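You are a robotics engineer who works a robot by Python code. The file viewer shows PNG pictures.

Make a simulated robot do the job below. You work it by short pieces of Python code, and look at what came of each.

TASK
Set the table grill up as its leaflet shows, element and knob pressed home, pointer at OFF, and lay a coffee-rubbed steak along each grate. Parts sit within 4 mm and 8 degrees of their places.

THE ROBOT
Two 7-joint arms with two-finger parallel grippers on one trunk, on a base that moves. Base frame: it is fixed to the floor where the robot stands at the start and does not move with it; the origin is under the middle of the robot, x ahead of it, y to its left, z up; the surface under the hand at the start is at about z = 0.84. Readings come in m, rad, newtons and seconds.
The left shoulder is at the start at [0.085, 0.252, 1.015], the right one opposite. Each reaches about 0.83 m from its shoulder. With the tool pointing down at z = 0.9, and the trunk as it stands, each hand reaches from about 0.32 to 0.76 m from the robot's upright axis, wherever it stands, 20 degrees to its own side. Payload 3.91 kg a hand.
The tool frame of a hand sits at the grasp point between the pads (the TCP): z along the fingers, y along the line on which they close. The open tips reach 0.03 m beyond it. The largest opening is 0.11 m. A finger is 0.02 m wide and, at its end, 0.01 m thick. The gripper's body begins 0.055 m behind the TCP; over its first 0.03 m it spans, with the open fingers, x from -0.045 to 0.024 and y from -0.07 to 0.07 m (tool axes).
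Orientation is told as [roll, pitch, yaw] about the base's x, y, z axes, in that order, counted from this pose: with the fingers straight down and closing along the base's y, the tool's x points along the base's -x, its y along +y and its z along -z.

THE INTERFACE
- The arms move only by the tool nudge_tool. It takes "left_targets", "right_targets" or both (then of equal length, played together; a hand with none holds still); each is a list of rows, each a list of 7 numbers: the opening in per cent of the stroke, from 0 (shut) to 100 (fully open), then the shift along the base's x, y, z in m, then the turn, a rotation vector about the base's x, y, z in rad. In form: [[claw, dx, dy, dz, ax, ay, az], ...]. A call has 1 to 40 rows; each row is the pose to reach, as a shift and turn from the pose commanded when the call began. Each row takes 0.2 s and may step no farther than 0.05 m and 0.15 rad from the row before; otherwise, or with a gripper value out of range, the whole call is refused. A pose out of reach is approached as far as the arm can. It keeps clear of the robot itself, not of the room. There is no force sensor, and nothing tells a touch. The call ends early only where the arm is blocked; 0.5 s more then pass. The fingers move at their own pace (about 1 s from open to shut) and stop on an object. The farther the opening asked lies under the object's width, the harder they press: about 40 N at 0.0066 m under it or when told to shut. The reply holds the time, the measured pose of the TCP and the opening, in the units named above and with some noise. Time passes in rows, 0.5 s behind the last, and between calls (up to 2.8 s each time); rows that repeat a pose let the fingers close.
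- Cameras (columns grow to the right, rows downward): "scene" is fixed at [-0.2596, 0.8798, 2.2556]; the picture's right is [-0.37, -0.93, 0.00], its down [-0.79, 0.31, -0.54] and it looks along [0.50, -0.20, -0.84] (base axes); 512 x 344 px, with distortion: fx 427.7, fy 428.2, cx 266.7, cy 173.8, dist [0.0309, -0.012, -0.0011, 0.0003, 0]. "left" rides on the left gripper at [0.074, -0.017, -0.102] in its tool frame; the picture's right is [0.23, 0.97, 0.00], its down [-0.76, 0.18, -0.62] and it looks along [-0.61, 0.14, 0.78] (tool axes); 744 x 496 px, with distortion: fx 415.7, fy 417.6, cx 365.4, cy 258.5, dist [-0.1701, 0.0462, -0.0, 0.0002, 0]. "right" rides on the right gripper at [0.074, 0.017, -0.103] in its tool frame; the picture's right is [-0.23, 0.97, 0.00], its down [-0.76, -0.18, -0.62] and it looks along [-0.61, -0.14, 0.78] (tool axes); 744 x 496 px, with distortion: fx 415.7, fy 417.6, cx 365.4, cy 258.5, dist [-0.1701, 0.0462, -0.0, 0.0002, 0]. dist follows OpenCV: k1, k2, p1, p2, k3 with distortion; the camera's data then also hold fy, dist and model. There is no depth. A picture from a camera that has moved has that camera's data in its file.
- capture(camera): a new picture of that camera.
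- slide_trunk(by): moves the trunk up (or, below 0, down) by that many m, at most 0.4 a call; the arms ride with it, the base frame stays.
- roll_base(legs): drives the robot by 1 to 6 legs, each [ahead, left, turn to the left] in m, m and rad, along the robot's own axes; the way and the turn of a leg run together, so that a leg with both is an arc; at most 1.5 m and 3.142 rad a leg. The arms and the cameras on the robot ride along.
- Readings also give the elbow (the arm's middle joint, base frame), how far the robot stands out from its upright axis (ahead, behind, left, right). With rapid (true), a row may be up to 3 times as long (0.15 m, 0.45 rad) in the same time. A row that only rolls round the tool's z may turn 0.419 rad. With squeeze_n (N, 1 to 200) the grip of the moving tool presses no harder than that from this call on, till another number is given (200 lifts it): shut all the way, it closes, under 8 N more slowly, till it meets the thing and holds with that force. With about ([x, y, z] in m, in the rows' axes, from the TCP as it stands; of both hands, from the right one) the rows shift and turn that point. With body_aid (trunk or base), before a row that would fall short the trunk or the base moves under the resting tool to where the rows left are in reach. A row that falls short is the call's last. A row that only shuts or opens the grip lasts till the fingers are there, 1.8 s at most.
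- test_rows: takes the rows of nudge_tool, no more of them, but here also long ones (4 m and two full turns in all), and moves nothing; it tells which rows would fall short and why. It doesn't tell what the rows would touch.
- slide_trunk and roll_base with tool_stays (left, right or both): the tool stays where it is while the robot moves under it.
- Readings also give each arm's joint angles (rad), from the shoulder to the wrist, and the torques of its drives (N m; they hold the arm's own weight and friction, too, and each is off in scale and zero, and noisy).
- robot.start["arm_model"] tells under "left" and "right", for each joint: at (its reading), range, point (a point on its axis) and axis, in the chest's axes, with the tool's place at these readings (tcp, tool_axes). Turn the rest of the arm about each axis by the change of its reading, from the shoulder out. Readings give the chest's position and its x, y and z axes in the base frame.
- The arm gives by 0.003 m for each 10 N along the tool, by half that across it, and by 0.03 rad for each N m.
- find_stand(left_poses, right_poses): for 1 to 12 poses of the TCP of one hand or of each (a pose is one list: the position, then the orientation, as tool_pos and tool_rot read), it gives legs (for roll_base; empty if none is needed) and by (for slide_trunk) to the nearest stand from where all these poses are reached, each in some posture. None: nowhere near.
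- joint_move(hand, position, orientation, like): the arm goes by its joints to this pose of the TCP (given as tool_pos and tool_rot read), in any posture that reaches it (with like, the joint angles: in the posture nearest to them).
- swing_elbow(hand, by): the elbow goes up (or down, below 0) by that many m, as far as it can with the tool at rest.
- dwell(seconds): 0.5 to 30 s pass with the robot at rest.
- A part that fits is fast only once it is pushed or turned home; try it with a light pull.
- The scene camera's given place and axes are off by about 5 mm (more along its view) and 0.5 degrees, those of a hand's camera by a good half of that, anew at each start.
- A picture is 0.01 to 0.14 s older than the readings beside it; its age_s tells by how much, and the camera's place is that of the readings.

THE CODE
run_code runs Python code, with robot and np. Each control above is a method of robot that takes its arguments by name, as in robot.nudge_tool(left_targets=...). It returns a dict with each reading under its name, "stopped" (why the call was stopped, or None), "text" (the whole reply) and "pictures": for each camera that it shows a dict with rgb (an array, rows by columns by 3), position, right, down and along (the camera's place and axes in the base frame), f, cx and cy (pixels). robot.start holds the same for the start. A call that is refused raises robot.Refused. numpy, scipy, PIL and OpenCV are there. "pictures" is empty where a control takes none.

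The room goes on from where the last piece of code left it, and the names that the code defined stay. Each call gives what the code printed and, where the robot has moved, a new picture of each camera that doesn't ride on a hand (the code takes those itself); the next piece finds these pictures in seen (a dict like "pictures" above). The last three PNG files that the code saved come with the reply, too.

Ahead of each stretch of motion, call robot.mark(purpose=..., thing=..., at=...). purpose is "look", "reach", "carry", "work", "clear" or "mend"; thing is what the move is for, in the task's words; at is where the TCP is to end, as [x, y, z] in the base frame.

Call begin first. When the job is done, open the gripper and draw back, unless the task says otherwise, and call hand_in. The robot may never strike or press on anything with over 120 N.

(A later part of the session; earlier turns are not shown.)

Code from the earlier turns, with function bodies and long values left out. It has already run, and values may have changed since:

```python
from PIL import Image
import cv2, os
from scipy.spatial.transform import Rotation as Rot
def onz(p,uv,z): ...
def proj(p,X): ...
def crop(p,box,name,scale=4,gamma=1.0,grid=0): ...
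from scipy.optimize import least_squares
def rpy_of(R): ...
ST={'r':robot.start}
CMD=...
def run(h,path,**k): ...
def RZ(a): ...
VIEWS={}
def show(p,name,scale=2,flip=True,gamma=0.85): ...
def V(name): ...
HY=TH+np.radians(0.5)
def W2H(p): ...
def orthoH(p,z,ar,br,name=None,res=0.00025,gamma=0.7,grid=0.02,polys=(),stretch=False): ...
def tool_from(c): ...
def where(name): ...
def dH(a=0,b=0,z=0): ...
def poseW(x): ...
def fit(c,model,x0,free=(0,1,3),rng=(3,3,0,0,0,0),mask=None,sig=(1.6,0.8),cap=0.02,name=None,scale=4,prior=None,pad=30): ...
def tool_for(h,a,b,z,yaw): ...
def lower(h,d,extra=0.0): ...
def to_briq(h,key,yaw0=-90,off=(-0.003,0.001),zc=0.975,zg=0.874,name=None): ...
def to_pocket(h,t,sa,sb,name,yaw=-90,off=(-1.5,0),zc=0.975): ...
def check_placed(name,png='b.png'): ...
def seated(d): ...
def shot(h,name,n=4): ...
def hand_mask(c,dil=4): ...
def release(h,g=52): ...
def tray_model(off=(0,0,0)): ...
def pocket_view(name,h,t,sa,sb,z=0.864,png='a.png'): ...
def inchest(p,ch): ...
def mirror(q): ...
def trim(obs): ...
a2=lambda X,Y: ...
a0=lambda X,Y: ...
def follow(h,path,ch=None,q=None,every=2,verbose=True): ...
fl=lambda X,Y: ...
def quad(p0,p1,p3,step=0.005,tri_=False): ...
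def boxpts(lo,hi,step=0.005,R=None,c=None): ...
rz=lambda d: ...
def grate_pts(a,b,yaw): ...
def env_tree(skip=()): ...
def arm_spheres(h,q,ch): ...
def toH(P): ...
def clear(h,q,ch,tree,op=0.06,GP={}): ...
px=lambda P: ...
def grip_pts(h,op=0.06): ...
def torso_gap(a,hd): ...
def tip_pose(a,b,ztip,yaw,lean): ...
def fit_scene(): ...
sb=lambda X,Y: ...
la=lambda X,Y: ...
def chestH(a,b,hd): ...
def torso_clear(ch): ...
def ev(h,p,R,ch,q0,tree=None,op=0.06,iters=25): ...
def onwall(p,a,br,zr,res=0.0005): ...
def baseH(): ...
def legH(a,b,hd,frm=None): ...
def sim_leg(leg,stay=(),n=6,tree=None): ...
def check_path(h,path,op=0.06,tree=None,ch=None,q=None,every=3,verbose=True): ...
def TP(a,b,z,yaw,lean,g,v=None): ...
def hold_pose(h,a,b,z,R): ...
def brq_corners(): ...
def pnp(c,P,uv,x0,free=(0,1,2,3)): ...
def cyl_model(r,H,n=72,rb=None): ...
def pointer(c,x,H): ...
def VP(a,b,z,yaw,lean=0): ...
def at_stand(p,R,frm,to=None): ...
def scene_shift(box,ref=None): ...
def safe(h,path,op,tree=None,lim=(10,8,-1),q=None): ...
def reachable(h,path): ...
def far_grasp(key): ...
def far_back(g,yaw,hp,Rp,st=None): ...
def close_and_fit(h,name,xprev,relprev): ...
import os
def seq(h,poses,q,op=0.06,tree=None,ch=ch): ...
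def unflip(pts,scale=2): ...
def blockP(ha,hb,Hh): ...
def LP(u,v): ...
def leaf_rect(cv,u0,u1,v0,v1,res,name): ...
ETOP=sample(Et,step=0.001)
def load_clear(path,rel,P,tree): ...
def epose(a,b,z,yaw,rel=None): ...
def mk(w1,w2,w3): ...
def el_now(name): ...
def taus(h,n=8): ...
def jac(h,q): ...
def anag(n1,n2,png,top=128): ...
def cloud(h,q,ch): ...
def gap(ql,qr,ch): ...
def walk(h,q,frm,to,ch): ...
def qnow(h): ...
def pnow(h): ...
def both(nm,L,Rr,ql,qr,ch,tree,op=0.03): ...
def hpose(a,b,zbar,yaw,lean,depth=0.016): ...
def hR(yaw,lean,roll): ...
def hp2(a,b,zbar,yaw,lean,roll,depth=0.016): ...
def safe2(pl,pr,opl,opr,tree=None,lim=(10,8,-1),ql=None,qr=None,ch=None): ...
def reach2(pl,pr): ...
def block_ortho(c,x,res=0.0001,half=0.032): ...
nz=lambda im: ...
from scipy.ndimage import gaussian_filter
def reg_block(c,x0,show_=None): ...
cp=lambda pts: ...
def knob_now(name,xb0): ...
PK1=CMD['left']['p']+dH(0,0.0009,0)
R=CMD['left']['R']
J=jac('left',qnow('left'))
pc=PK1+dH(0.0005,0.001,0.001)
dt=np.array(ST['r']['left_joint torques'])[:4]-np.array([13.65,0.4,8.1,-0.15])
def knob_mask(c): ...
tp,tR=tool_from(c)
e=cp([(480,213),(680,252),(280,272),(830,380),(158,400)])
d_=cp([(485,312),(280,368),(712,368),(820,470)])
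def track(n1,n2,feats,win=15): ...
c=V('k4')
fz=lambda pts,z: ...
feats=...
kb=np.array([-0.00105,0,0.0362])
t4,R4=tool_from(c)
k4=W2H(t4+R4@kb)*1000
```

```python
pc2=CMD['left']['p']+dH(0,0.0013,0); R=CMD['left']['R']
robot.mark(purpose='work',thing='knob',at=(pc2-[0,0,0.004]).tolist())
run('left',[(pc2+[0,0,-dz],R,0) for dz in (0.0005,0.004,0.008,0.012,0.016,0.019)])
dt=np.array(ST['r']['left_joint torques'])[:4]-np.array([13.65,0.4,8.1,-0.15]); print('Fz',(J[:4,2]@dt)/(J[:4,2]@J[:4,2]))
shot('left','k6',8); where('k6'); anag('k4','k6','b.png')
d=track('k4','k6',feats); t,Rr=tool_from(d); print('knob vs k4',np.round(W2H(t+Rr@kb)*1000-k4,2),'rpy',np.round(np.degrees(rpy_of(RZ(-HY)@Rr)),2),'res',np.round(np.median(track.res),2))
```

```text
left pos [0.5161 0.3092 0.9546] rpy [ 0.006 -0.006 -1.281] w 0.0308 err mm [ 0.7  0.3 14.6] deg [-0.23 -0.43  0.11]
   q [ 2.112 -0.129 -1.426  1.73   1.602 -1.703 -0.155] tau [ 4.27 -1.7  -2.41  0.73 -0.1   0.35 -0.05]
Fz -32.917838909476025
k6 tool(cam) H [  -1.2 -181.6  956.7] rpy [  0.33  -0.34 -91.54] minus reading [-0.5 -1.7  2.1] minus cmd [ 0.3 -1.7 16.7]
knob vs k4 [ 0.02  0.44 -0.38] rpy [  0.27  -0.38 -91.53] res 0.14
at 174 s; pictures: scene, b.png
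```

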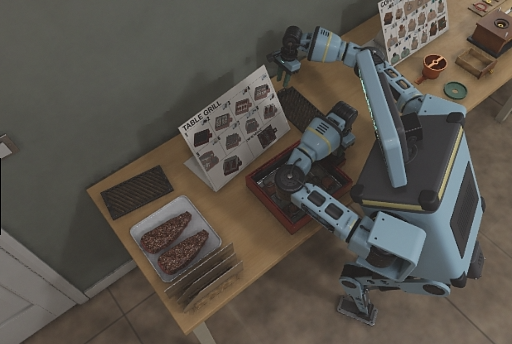

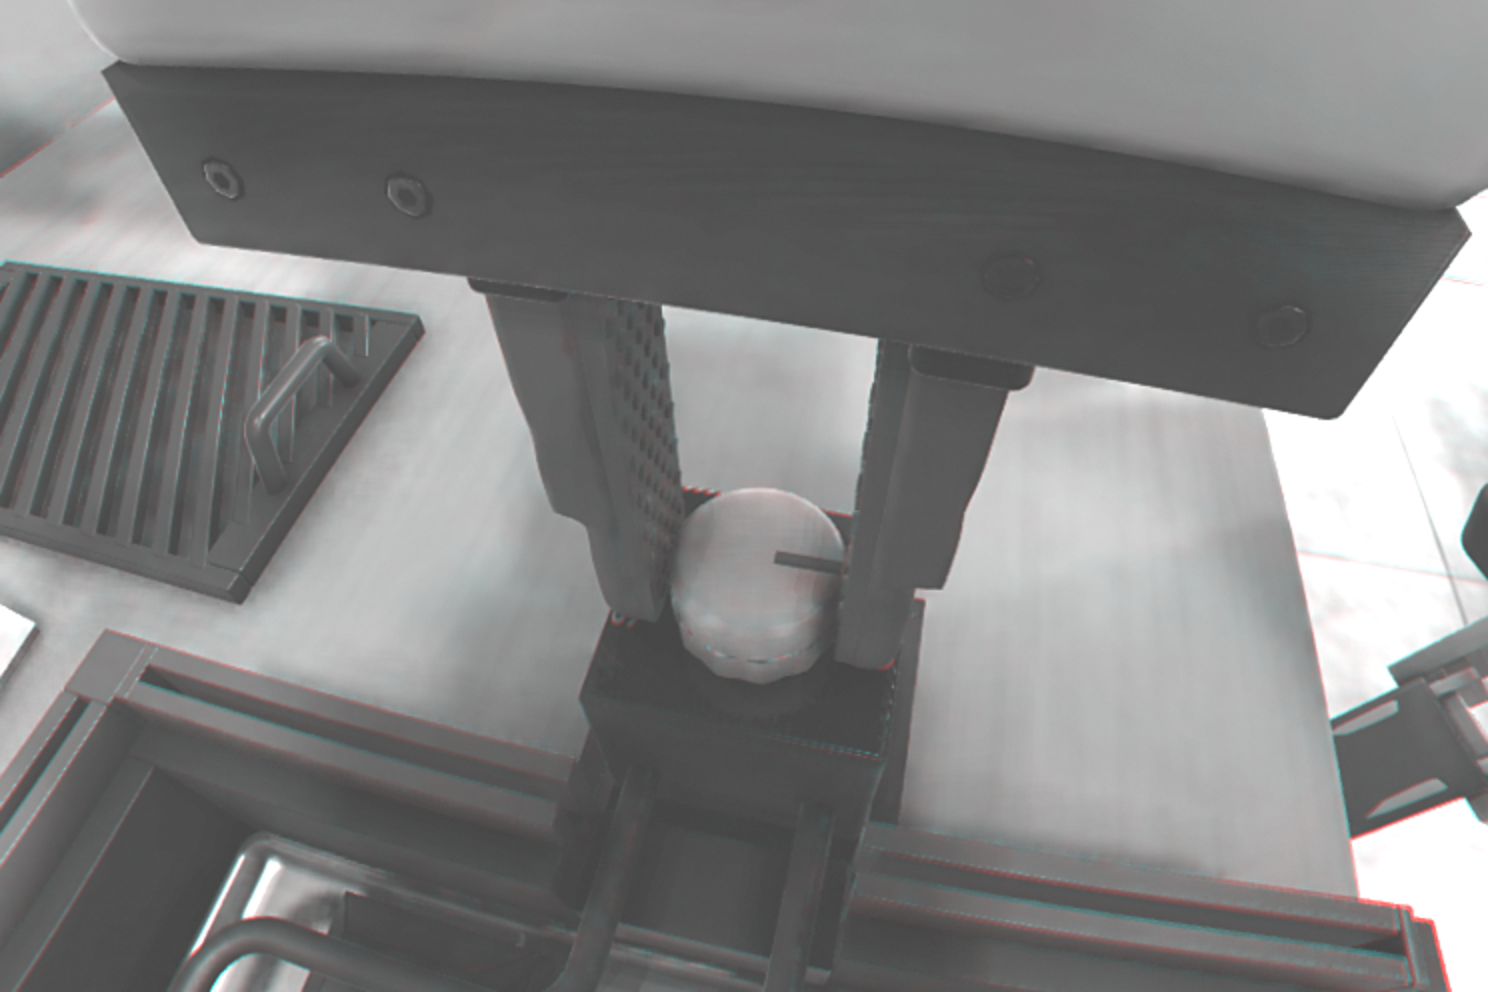

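```python
run('left',[(pc2+[0,0,-dz],R,0) for dz in (0.011,0.005,0.001)])
dt=np.array(ST['r']['left_joint torques'])[:4]-np.array([13.65,0.4,8.1,-0.15]); print('Fz',(J[:4,2]@dt)/(J[:4,2]@J[:4,2]))
shot('left','k7',8); where('k7'); anag('k6','k7','b.png')
d=track('k4','k7',feats); t,Rr=tool_from(d); print('knob vs k4',np.round(W2H(t+Rr@kb)*1000-k4,2),'rpy',np.round(np.degrees(rpy_of(RZ(-HY)@Rr)),2),'res',np.round(np.median(track.res),2))
```

```text
left pos [0.5165 0.3081 0.9575] rpy [-0.001 -0.004 -1.282] w 0.0308 err mm [ 1.1 -0.8 -0.5] deg [-0.24 -0.01  0.05]
   q [ 2.117 -0.133 -1.421  1.728  1.611 -1.712 -0.152] tau [14.21 -0.29  8.38 -0.28  0.08 -0.2  -0.15]
Fz 1.302081092967226
k7 tool(cam) H [  -0.9 -180.9  960.6] rpy [  0.09  -0.14 -91.66] minus reading [-0.3  0.1  3.1] minus cmd [ 0.6 -1.   2.6]
knob vs k4 [-0.01  0.49  1.61] rpy [  0.01  -0.08 -91.5 ] res 0.16
at 175 s; pictures: scene, b.png
```

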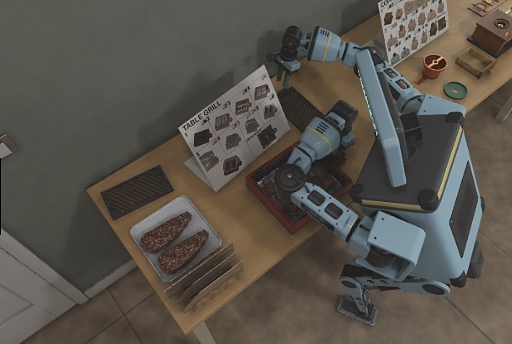

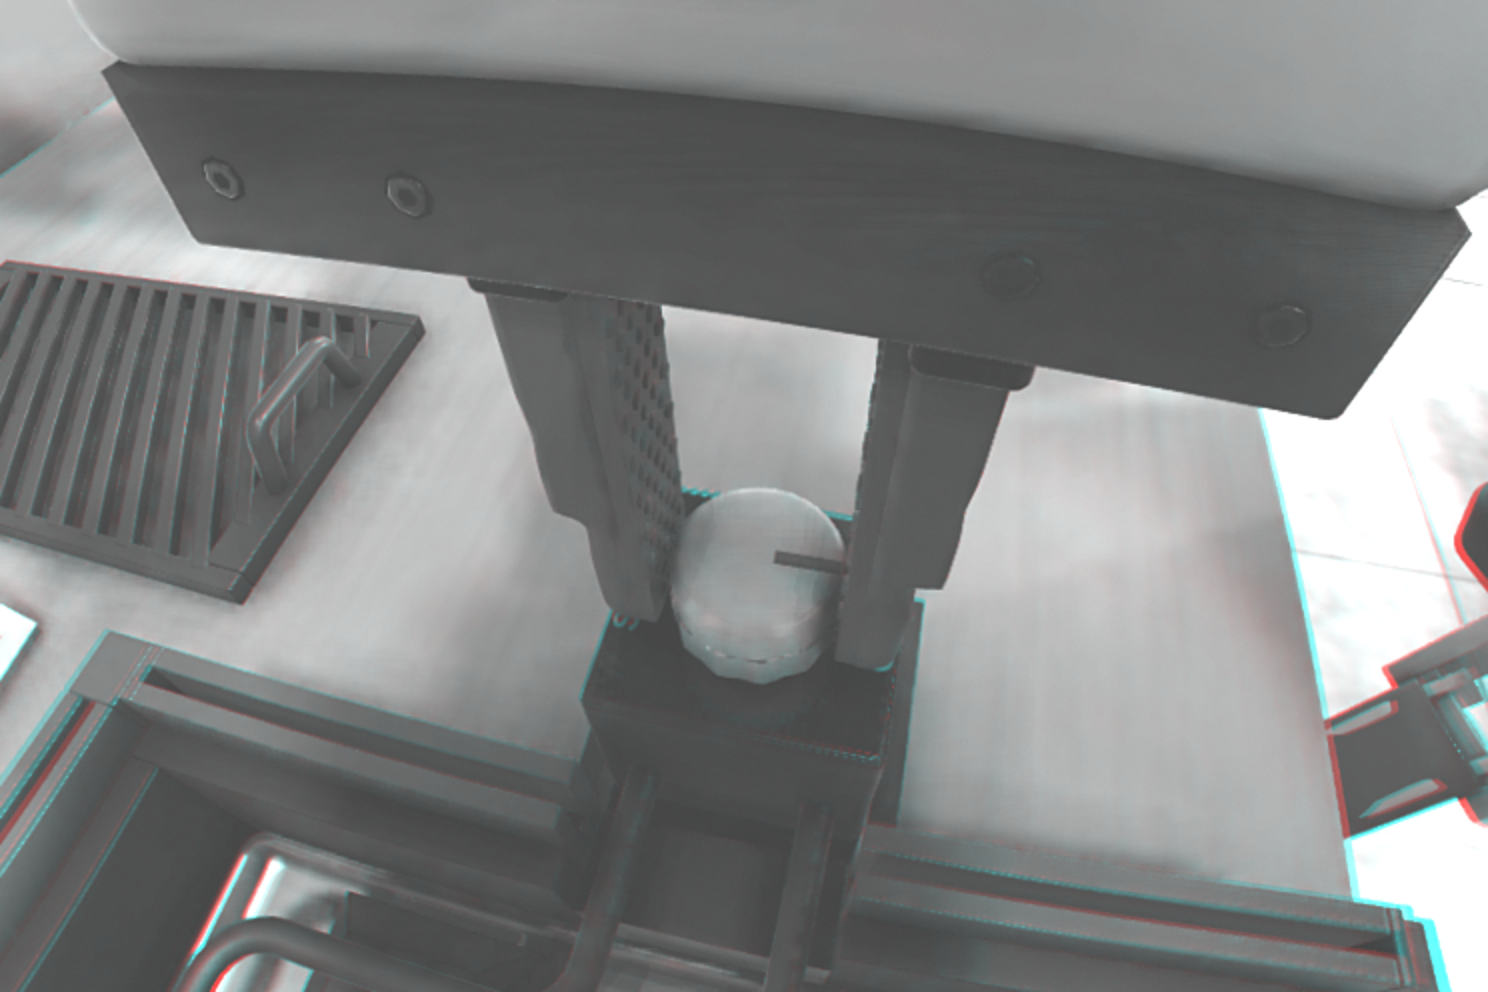

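```python
pc3=pc2+dH(0,-0.0003,0)
robot.mark(purpose='work',thing='knob',at=(pc3-[0,0,0.005]).tolist())
r=run('left',[(pc3+[0,0,-dz],R,0) for dz in (0.004,0.009,0.014,0.018,0.022,0.025,0.025)]); print(r['stopped'])
dt=np.array(ST['r']['left_joint torques'])[:4]-np.array([13.65,0.4,8.1,-0.15]); print('Fz',(J[:4,2]@dt)/(J[:4,2]@J[:4,2]))
shot('left','k8',8); where('k8'); anag('k6','k8','b.png')
d=track('k4','k8',feats); t,Rr=tool_from(d); print('knob vs k4',np.round(W2H(t+Rr@kb)*1000-k4,2),'rpy',np.round(np.degrees(rpy_of(RZ(-HY)@Rr)),2),'res',np.round(np.median(track.res),2))
```

```text
left pos [0.5164 0.3081 0.9512] rpy [ 0.003 -0.007 -1.28 ] w 0.031 err mm [ 0.9 -0.5 17.2] deg [-0.34 -0.28  0.16]
   q [ 2.112 -0.127 -1.442  1.733  1.602 -1.688 -0.155] tau [ 4.06  0.09 -3.55  0.29 -0.03  0.05 -0.24]
None
Fz -35.21012878466308
k8 tool(cam) H [  -0.8 -181.4  953.4] rpy [  0.25  -0.37 -91.48] minus reading [-0.  -0.5  2.2] minus cmd [ 0.7 -1.2 19.4]
knob vs k4 [-0.06  0.14 -5.02] rpy [  0.24  -0.39 -91.47] res 0.26
at 176 s; pictures: scene, b.png
```

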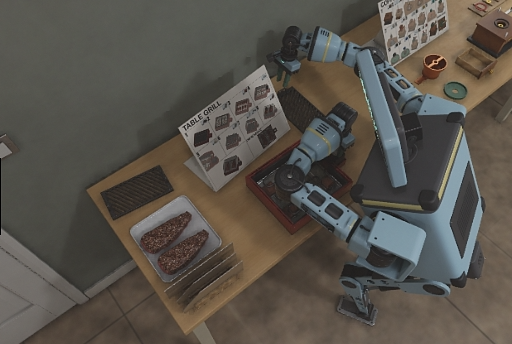

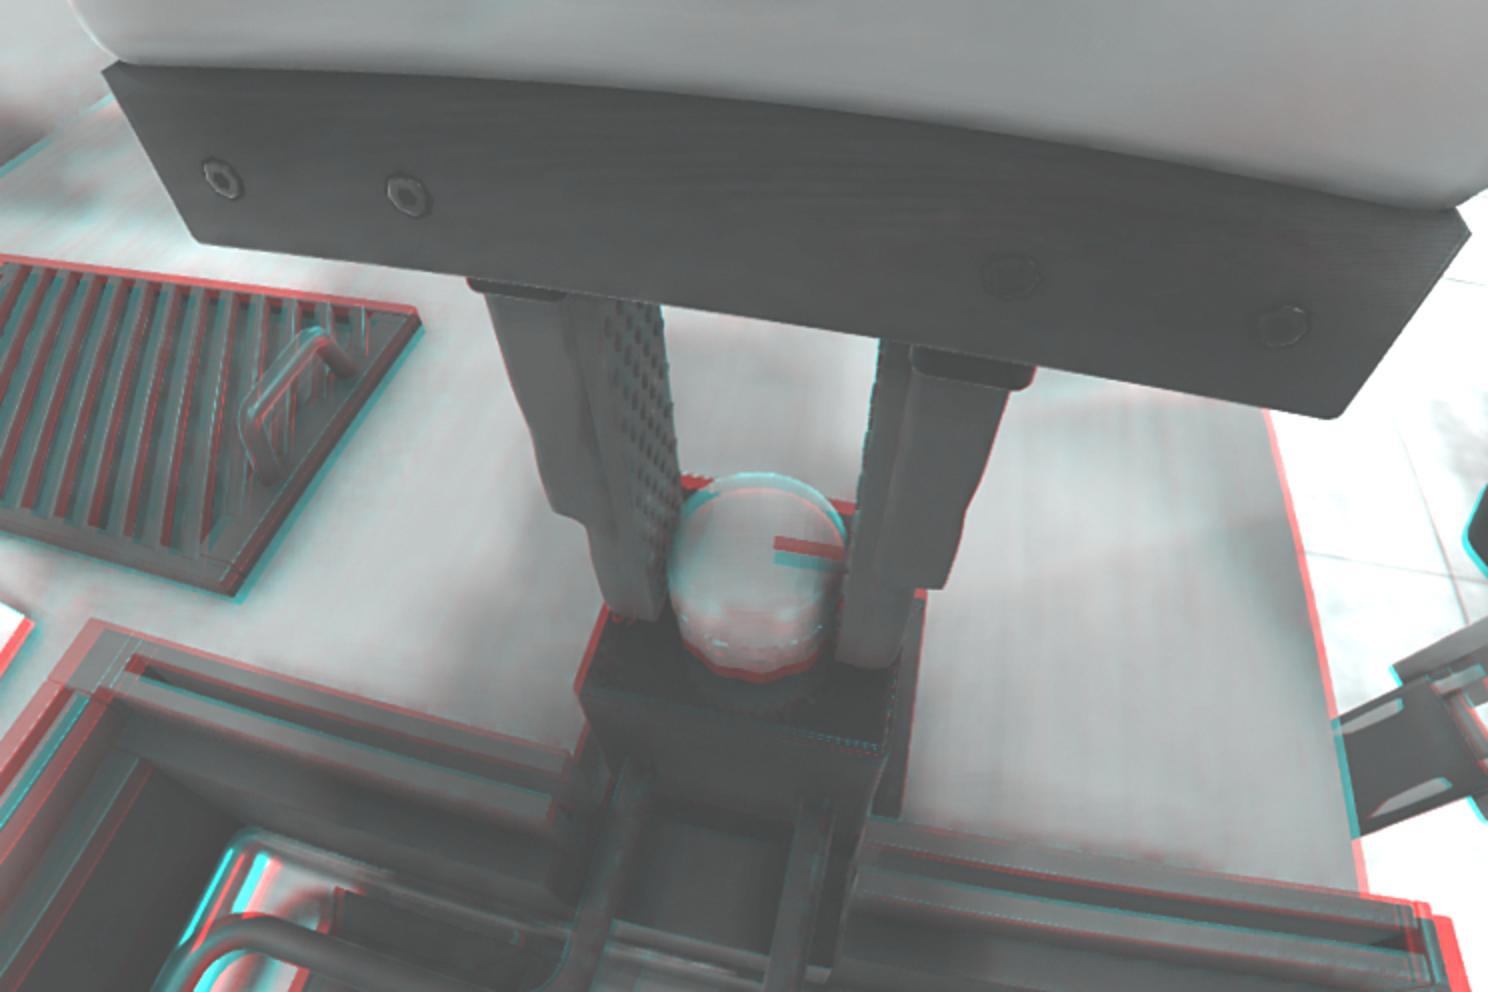

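```python
shot('left','k8m',30)
def enh(n,z,name=None):
    c=V(n); im=block_ortho(c,[-1,-183.4,z,90,0,0],res=0.00006,half=0.030)[:520]
    g=gaussian_filter(im,(3,3,0)); lo=np.percentile(g[120:250,300:700],1,axis=(0,1)); return (np.clip((g-lo+2)/16,0,1)**0.8*255).astype(np.uint8)
print(VIEWS['k8m']['rgb'].dtype)
Image.fromarray(np.vstack([np.hstack([enh('k2',871)[:,100:900],enh('k5',871)[:,100:900]]),np.hstack([enh('k6',871)[:,100:900],enh('k8m',871)[:,100:900]])])).save('a.png')
show(V('k8m'),'b.png',gamma=0.5)
```

```text
uint8
at 176 s; pictures: a.png, b.png
```

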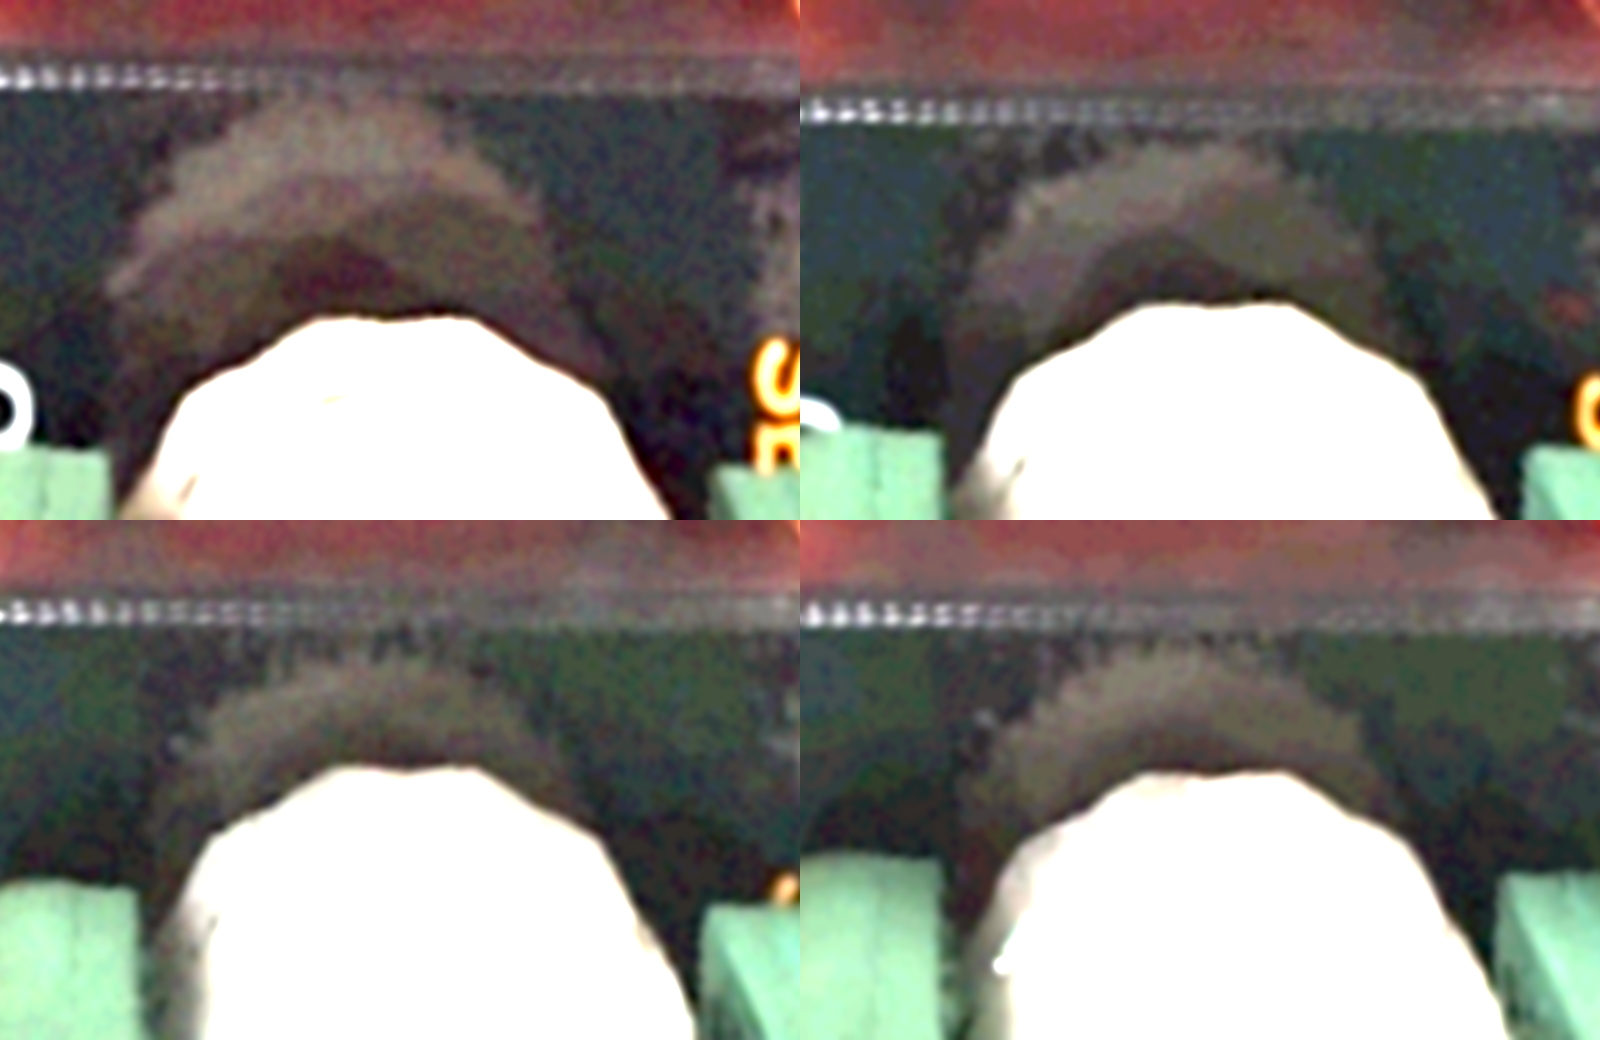

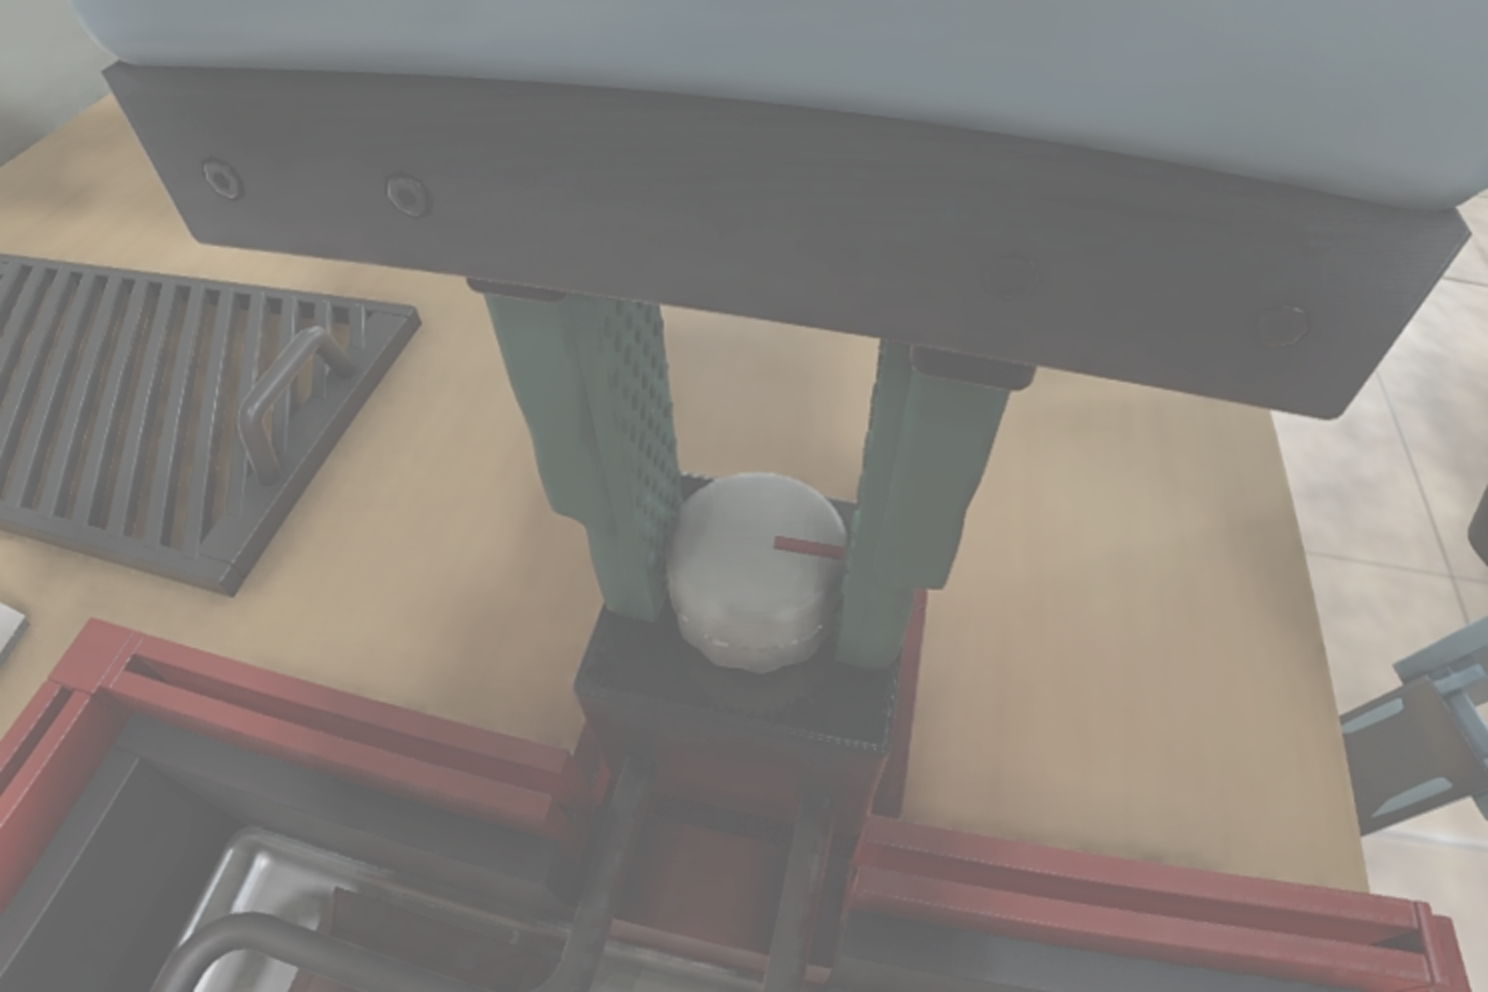

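```python
def red_centroid(c,z,cen):
    raw=orthoH(c,z,(cen[0]-0.018,cen[0]+0.002),(cen[1]-0.007,cen[1]+0.007),'_t.png',res=0.00005,grid=0).astype(float); os.remove('_t.png')
    w=np.clip((raw[...,0]-raw[...,1])/(raw[...,0]+1)-0.12,0,None); i,j=np.mgrid[:raw.shape[0],:raw.shape[1]]; A=(cen[0]+0.002-i*0.00005)*1000; Bb=(cen[1]+0.007-j*0.00005)*1000
    m=(A>cen[0]*1000-11)&(A<cen[0]*1000-5); bb=(w*m*Bb).sum()/(w*m).sum(); prof=(w*(np.abs(Bb-bb)<0.6)).sum(1); half=np.median(prof[(m[:,0])])/2; ia=np.where(prof>half)[0][0]
    m1=(A>cen[0]*1000-12)&(A<cen[0]*1000-9); m2=(A>cen[0]*1000-7)&(A<cen[0]*1000-4)
    ang=np.degrees(np.arctan2((w*m1*Bb).sum()/(w*m1).sum()-(w*m2*Bb).sum()/(w*m2).sum(),-5))%360
    return A[ia,0],bb,ang
for n in ('k3','k4','k5','k6','k7','k8m'):
    d=track('k4',n,feats); print(n,np.round(red_centroid(d,0.9396,(-0.0007,-0.1825)),2),np.round(np.median(track.res),2))
```

```text
k3 [  -3.85 -182.92  179.49] 0.25
k4 [  -3.85 -182.65  179.72] 0.0
k5 [  -3.3  -184.78  179.43] 0.26
k6 [  -3.85 -181.97  180.21] 0.14
k7 [  -3.5  -183.32  179.67] 0.16
k8m [  -3.8  -182.2   179.68] 0.39
at 176 s; pictures: none, as the robot has not moved
```

```python
run('left',[(pc3+[0,0,-dz],R,0) for dz in (0.016,0.009,0.0055)])
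dt=np.array(ST['r']['left_joint torques'])[:4]-np.array([13.65,0.4,8.1,-0.15]); print('Fz',(J[:4,2]@dt)/(J[:4,2]@J[:4,2]))
shot('left','k9',8); where('k9'); anag('k8','k9','b.png')
d=track('k4','k9',feats); t,Rr=tool_from(d); print('tool vs k4',np.round(W2H(t+Rr@kb)*1000-k4,2),'rpy',np.round(np.degrees(rpy_of(RZ(-HY)@Rr)),2),'res',np.round(np.median(track.res),2),np.round(red_centroid(d,0.9396,(-0.0007,-0.1825)),2))
```

```text
left pos [0.5168 0.309  0.9534] rpy [-0.002 -0.004 -1.283] w 0.0307 err mm [ 1.3  0.4 -0.1] deg [-0.25  0.04 -0.01]
   q [ 2.117 -0.129 -1.435  1.73   1.611 -1.696 -0.155] tau [14.99  1.01  8.32 -0.44 -0.12 -0.66 -0.18]
Fz 2.384583410095895
k9 tool(cam) H [  -0.7 -179.8  955.3] rpy [ -0.09  -0.13 -91.6 ] minus reading [-0.6  0.4  1.9] minus cmd [0.8 0.4 1.8]
tool vs k4 [ 0.06  0.29 -2.62] rpy [ -0.09  -0.13 -91.57] res 0.23 [  -3.3  -183.74  180.23]
at 177 s; pictures: scene, b.png
```

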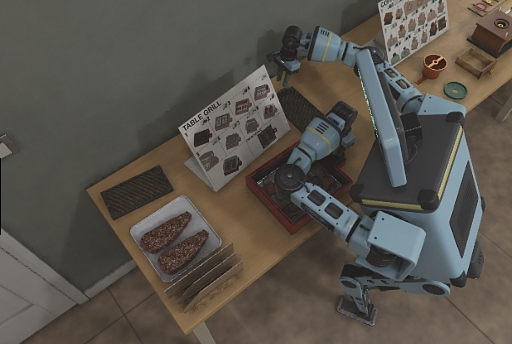

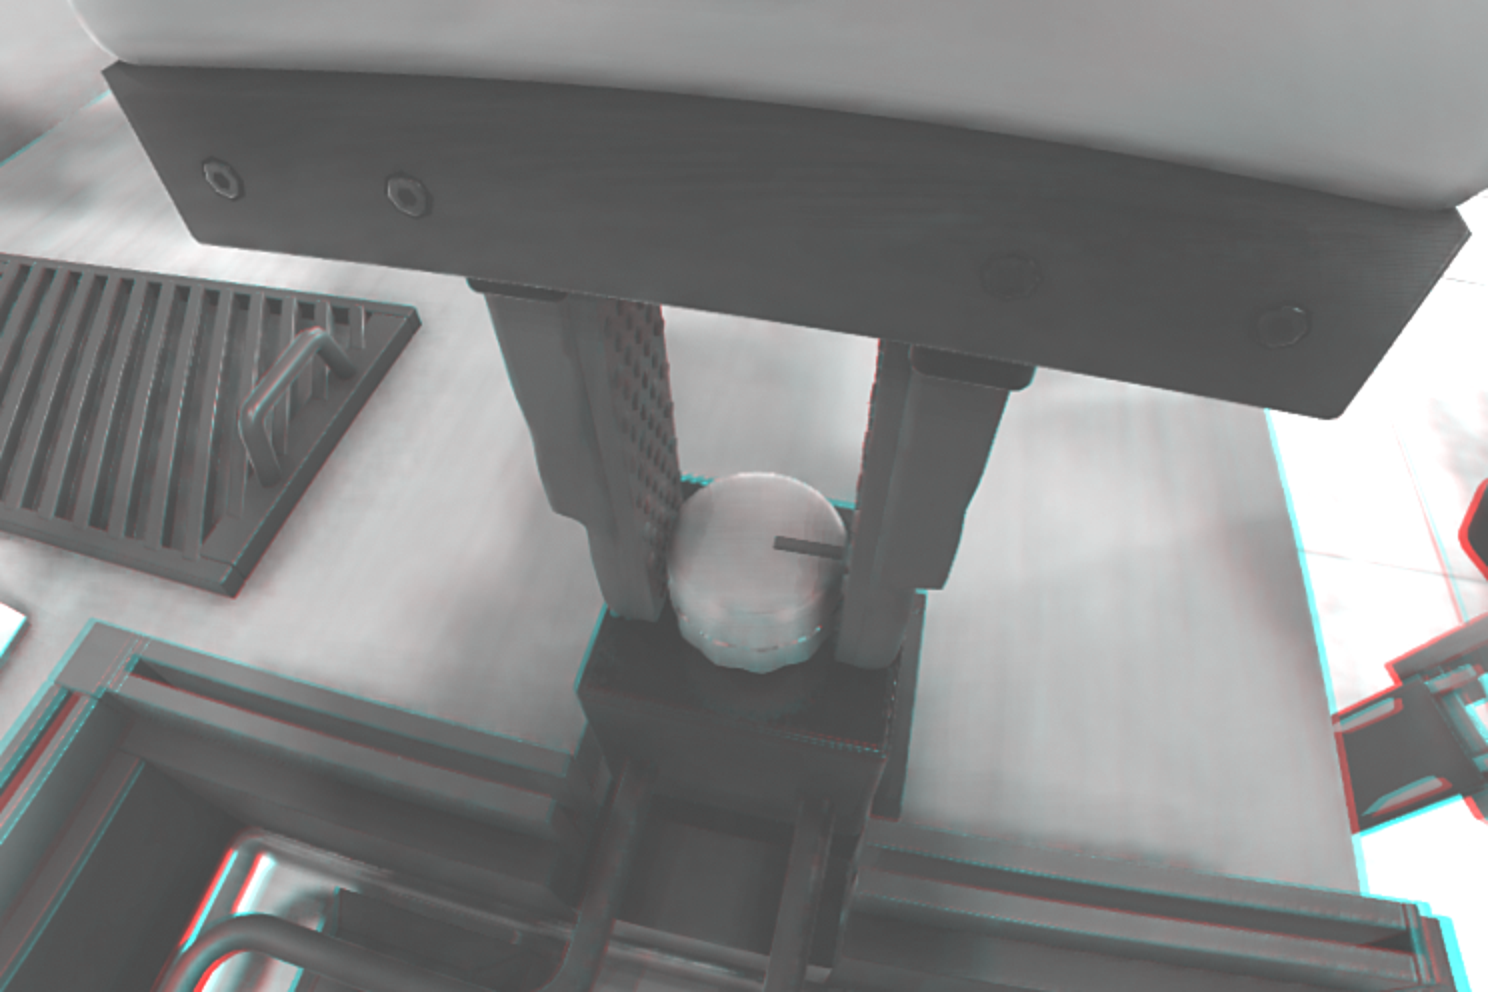

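```python
robot.mark(purpose='mend',thing='knob',at=(pc3-[0,0,0.008]).tolist())
r=run('left',[(pc3+[0,0,dz],R,0) for dz in (0.002,0.010,0.003,-0.002,-0.006,-0.010,-0.014,-0.018)])
dt=np.array(ST['r']['left_joint torques'])[:4]-np.array([13.65,0.4,8.1,-0.15]); print('Fz',(J[:4,2]@dt)/(J[:4,2]@J[:4,2]))
shot('left','k10',8)
d=track('k4','k10',feats); t,Rr=tool_from(d); print('tool vs k4',np.round(W2H(t+Rr@kb)*1000-k4,2),'rpy',np.round(np.degrees(rpy_of(RZ(-HY)@Rr)),2),'res',np.round(np.median(track.res),2),np.round(red_centroid(d,0.9396,(-0.0007,-0.1825)),2))
```

```text
left pos [0.5155 0.3075 0.9497] rpy [-0.001 -0.002 -1.283] w 0.031 err mm [ 0.  -1.1  8.7] deg [-0.13  0.02 -0.01]
   q [ 2.107 -0.133 -1.438  1.728  1.6   -1.698 -0.157] tau [ 8.31 -0.14  1.7  -0.29 -0.05 -0.17 -0.15]
Fz -19.443943720271665
tool vs k4 [-0.09  0.02 -5.23] rpy [ -0.03  -0.1  -91.58] res 0.21 [  -3.7  -182.67  180.28]
at 179 s; pictures: scene
```

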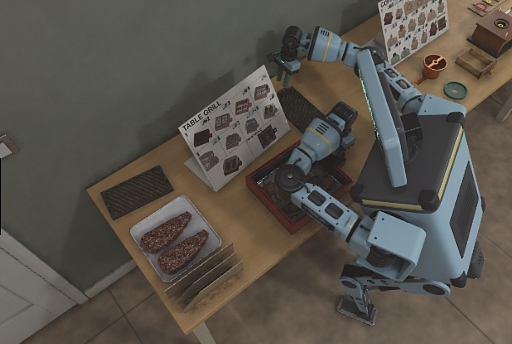

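```python
r=run('left',[(pc3+[0,0,dz],R,0) for dz in (-0.013,-0.0105)])
r=run('left',[(pc3+[0,0,dz],R,0) for dz in (-0.0105,-0.0105,-0.008,-0.0045)],squeeze_n=3)
shot('left','k11',8); anag('k10','k11','b.png')
d=track('k4','k11',feats); t,Rr=tool_from(d); print('tool vs k4',np.round(W2H(t+Rr@kb)*1000-k4,2),'rpy',np.round(np.degrees(rpy_of(RZ(-HY)@Rr)),2),'res',np.round(np.median(track.res),2),np.round(red_centroid(d,0.9396,(-0.0007,-0.1825)),2))
```

```text
left pos [0.5155 0.3075 0.9497] rpy [ 0.001  0.    -1.283] w 0.0308 err mm [ 0.  -1.1  1.2] deg [ 0.02 -0.05 -0.01]
   q [ 2.108 -0.133 -1.436  1.73   1.6   -1.7   -0.154] tau [12.5   0.13  6.84  0.22  0.14 -0.1  -0.08]
left pos [0.5155 0.308  0.9537] rpy [ 0.003 -0.002 -1.281] w 0.0317 err mm [ 0.  -0.6 -0.8] deg [-0.06 -0.2   0.1 ]
   q [ 2.114 -0.133 -1.429  1.733  1.606 -1.705 -0.15 ] tau [14.3   0.38  8.27  0.31  0.28 -0.4  -0.15]
tool vs k4 [-0.4   0.16 -1.58] rpy [  0.07  -0.03 -91.53] res 0.18 [  -3.65 -185.01  180.18]
at 181 s; pictures: scene, b.png
```

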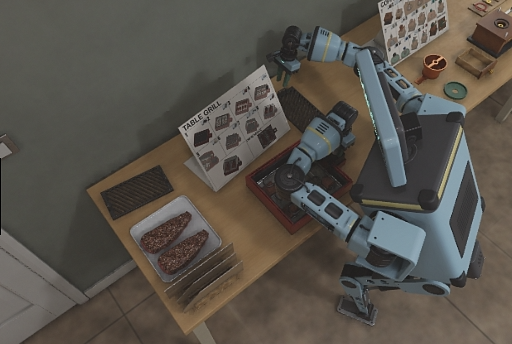

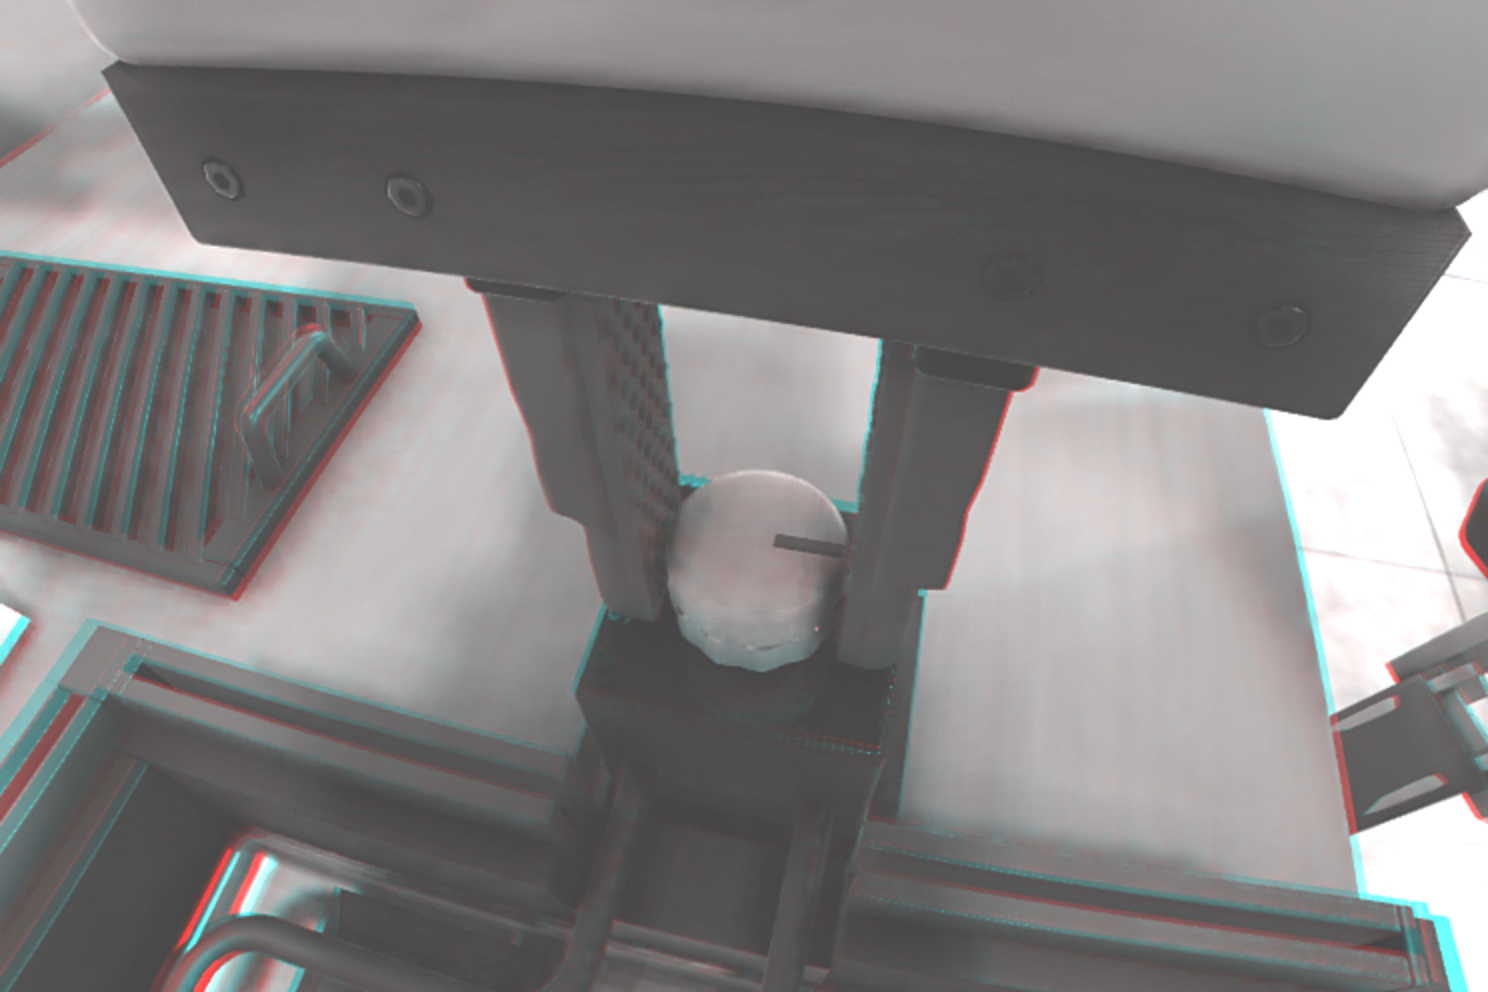

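```python
robot.mark(purpose='work',thing='knob',at=(pc3+[0,0,0.008]).tolist())
pz=lambda dz,g:(pc3+[0,0,dz],R,g)
r=run('left',[pz(-0.009,0),pz(-0.009,36),pz(-0.009,36),pz(0.002,36),pz(0.014,36),pz(0.015,0),pz(0.015,0)],squeeze_n=200)
shot('left','k12',8); show(V('k12'),'b.png',gamma=0.55)
d=track('k4','k12',feats); t,Rr=tool_from(d); print('tool vs k4',np.round(W2H(t+Rr@kb)*1000-k4,2),'res',np.round(np.median(track.res),2))
```

```text
left pos [0.5149 0.3084 0.9729] rpy [ 0.001 -0.002 -1.281] w 0.0 err mm [-0.6 -0.2 -1.1] deg [-0.09 -0.09  0.1 ]
   q [ 2.138 -0.131 -1.391  1.728  1.634 -1.731 -0.15 ] tau [13.69 -0.12  8.07 -0.12  0.09  0.03 -0.16]
tool vs k4 [-0.68  1.27 18.06] res 0.38
at 183 s; pictures: scene, b.png
```

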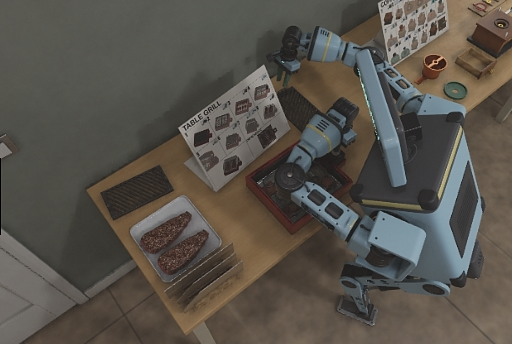

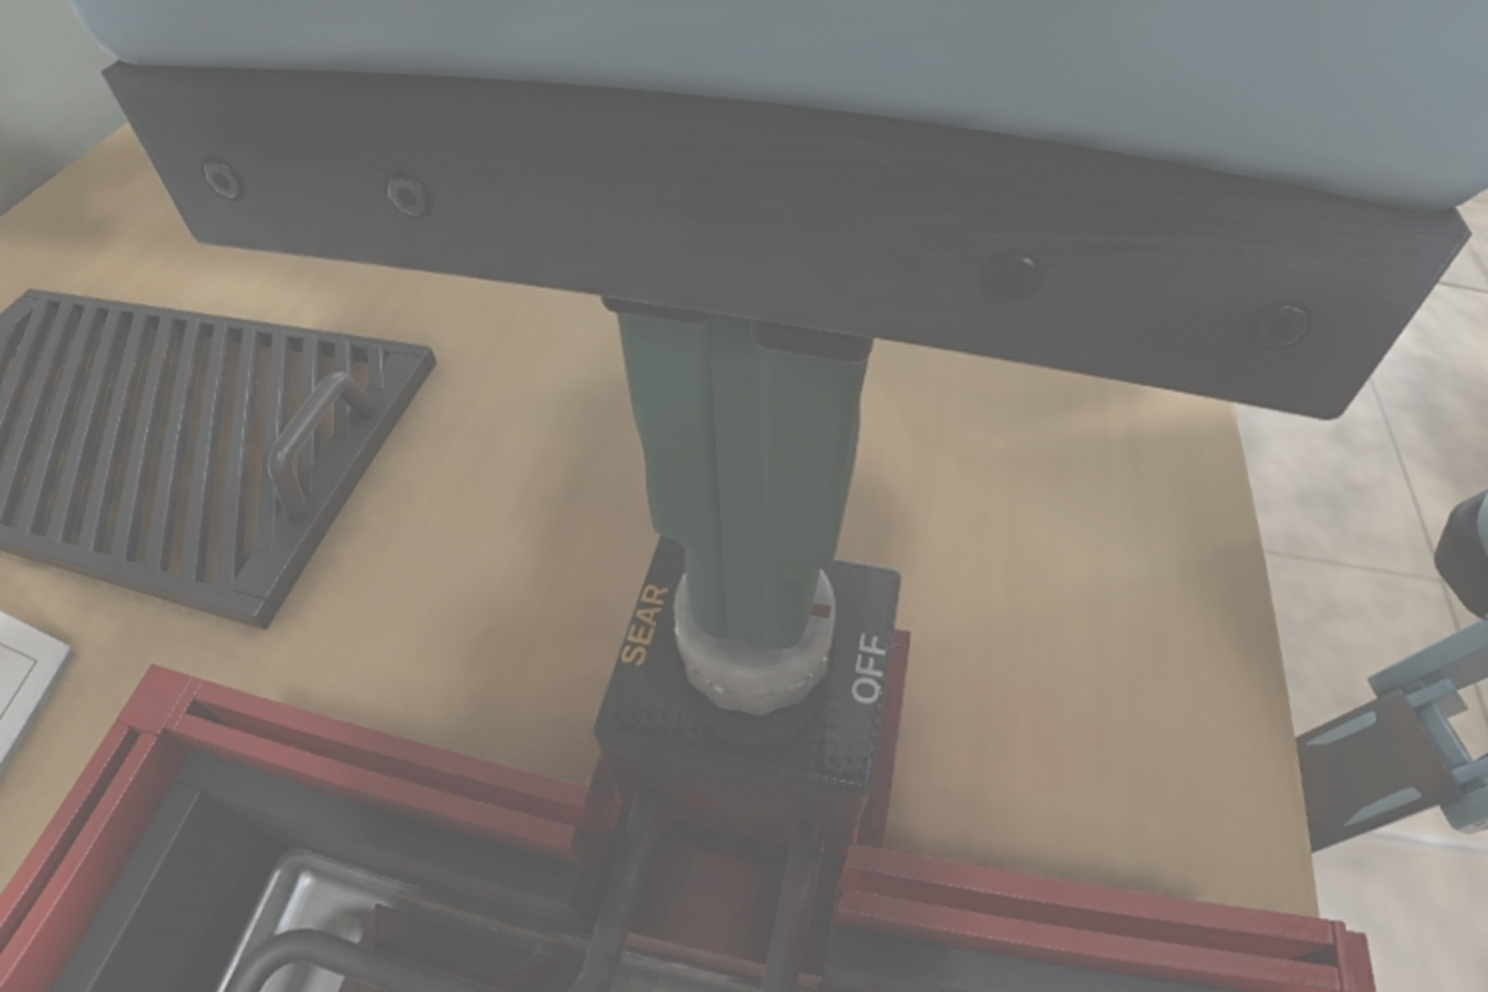

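```python
D12=d; xb12,sc=reg_block(D12,np.array([-0.5,-183.4,871,90.])); print(np.round(xb12,2),sc)
pc4=pc3+dH(0.0005,-0.002,0)
r=run('left',[(pc4+[0,0,dz],R,0) for dz in (0.010,0.005,0.000,-0.005,-0.010,-0.013,-0.013)]); print(r['stopped'])
dt=np.array(ST['r']['left_joint torques'])[:4]-np.array([13.65,0.4,8.1,-0.15]); print('Fz',(J[:4,2]@dt)/(J[:4,2]@J[:4,2]))
shot('left','k13',8); d=track('k4','k13',feats); t,Rr=tool_from(d); print('tool vs k4',np.round(W2H(t+Rr@kb)*1000-k4,2),'res',np.round(np.median(track.res),2))
xb13,sc=reg_block(d,xb12); print(np.round(xb13,2),sc)
A=nz(block_ortho(D12,np.r_[xb12,0,0])); Bq=nz(block_ortho(d,np.r_[xb12,0,0])); Image.fromarray(np.hstack([A,Bq])).save('a.png'); D13=d
```

```text
[  -0.91 -183.49  870.68   89.92] 0.966537594795227
left pos [0.515  0.3062 0.9675] rpy [ 0.012 -0.002 -1.284] w 0.0 err mm [-1.5 -0.6 21.5] deg [ 0.08 -0.69 -0.07]
   q [ 2.138 -0.138 -1.412  1.721  1.625 -1.714 -0.154] tau [-0.58 -2.39 -6.87  1.46  0.28  1.12 -0.14]
None
Fz -48.15752035510404
tool vs k4 [-0.22 -0.85 12.49] res 0.27
[  -0.9  -183.41  870.74   89.91] 0.9653265476226807
at 184 s; pictures: scene, a.png
```

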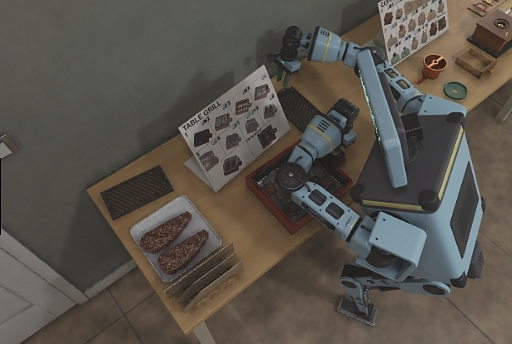

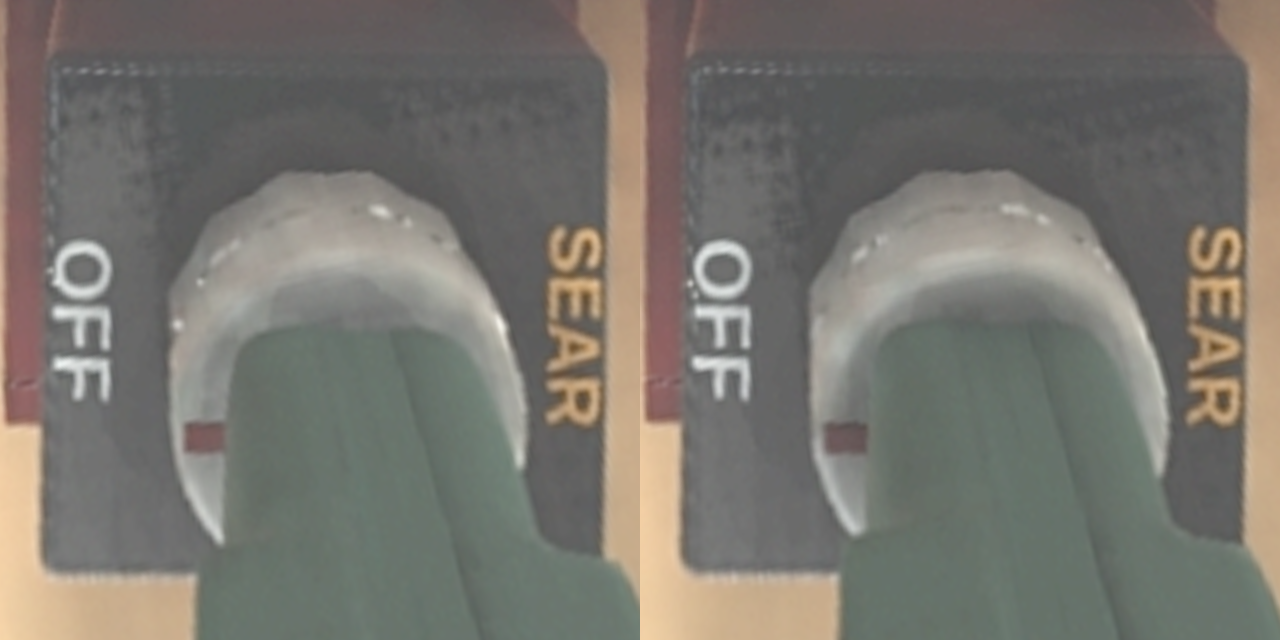

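```python
pc5=pc3+dH(0,-0.0008,0)
pz=lambda dz,g:(pc5+[0,0,dz],R,g)
r=run('left',[(pc4+[0,0,-0.002],R,0),pz(0.012,0),pz(0.014,36),pz(0.014,36),pz(0.014,36),pz(0.014,36),pz(0.004,36),pz(-0.005,36)])
shot('left','k14',6)
r=run('left',[pz(-0.005,0)],squeeze_n=4)
shot('left','k15',6)
r=run('left',[pz(-0.002,0),pz(0.0005,0)])
shot('left','k16',6); anag('k15','k16','b.png')
for n in ('k14','k15','k16'):
    d=track('k4',n,feats); t,Rr=tool_from(d); print(n,'tool vs k4',np.round(W2H(t+Rr@kb)*1000-k4,2),'res',np.round(np.median(track.res),2),np.round(red_centroid(d,0.9396,(-0.0007,-0.1825)),2))
```

```text
left pos [0.5154 0.3078 0.9544] rpy [ 0.006  0.001 -1.283] w 0.04 err mm [-0.3 -0.   0.4] deg [ 0.15 -0.31 -0.01]
   q [ 2.112 -0.131 -1.433  1.731  1.6   -1.703 -0.152] tau [13.45  0.45  8.21  0.07  0.09  0.   -0.17]
left pos [0.5151 0.3073 0.9545] rpy [ 0.006  0.001 -1.281] w 0.0318 err mm [-0.6 -0.5  0.5] deg [ 0.15 -0.31  0.1 ]
   q [ 2.112 -0.133 -1.433  1.731  1.602 -1.703 -0.15 ] tau [13.75  0.19  8.54  0.02  0.03 -0.03 -0.1 ]
left pos [0.5158 0.307  0.9598] rpy [ 0.006 -0.001 -1.281] w 0.0318 err mm [ 0.1 -0.8  0.3] deg [ 0.04 -0.35  0.1 ]
   q [ 2.121 -0.133 -1.421  1.731  1.611 -1.712 -0.15 ] tau [14.24  0.45  8.2   0.42  0.17 -0.14 -0.16]
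k14 tool vs k4 [ 0.5   0.82 -2.21] res 0.35 [  -3.65 -182.96  180.8 ]
k15 tool vs k4 [ 0.06  0.46 -2.05] res 0.32 [  -3.7  -182.93  181.44]
k16 tool vs k4 [-0.1   0.6   4.06] res 0.18 [  -3.3  -186.35  181.56]
at 188 s; pictures: scene, b.png
```

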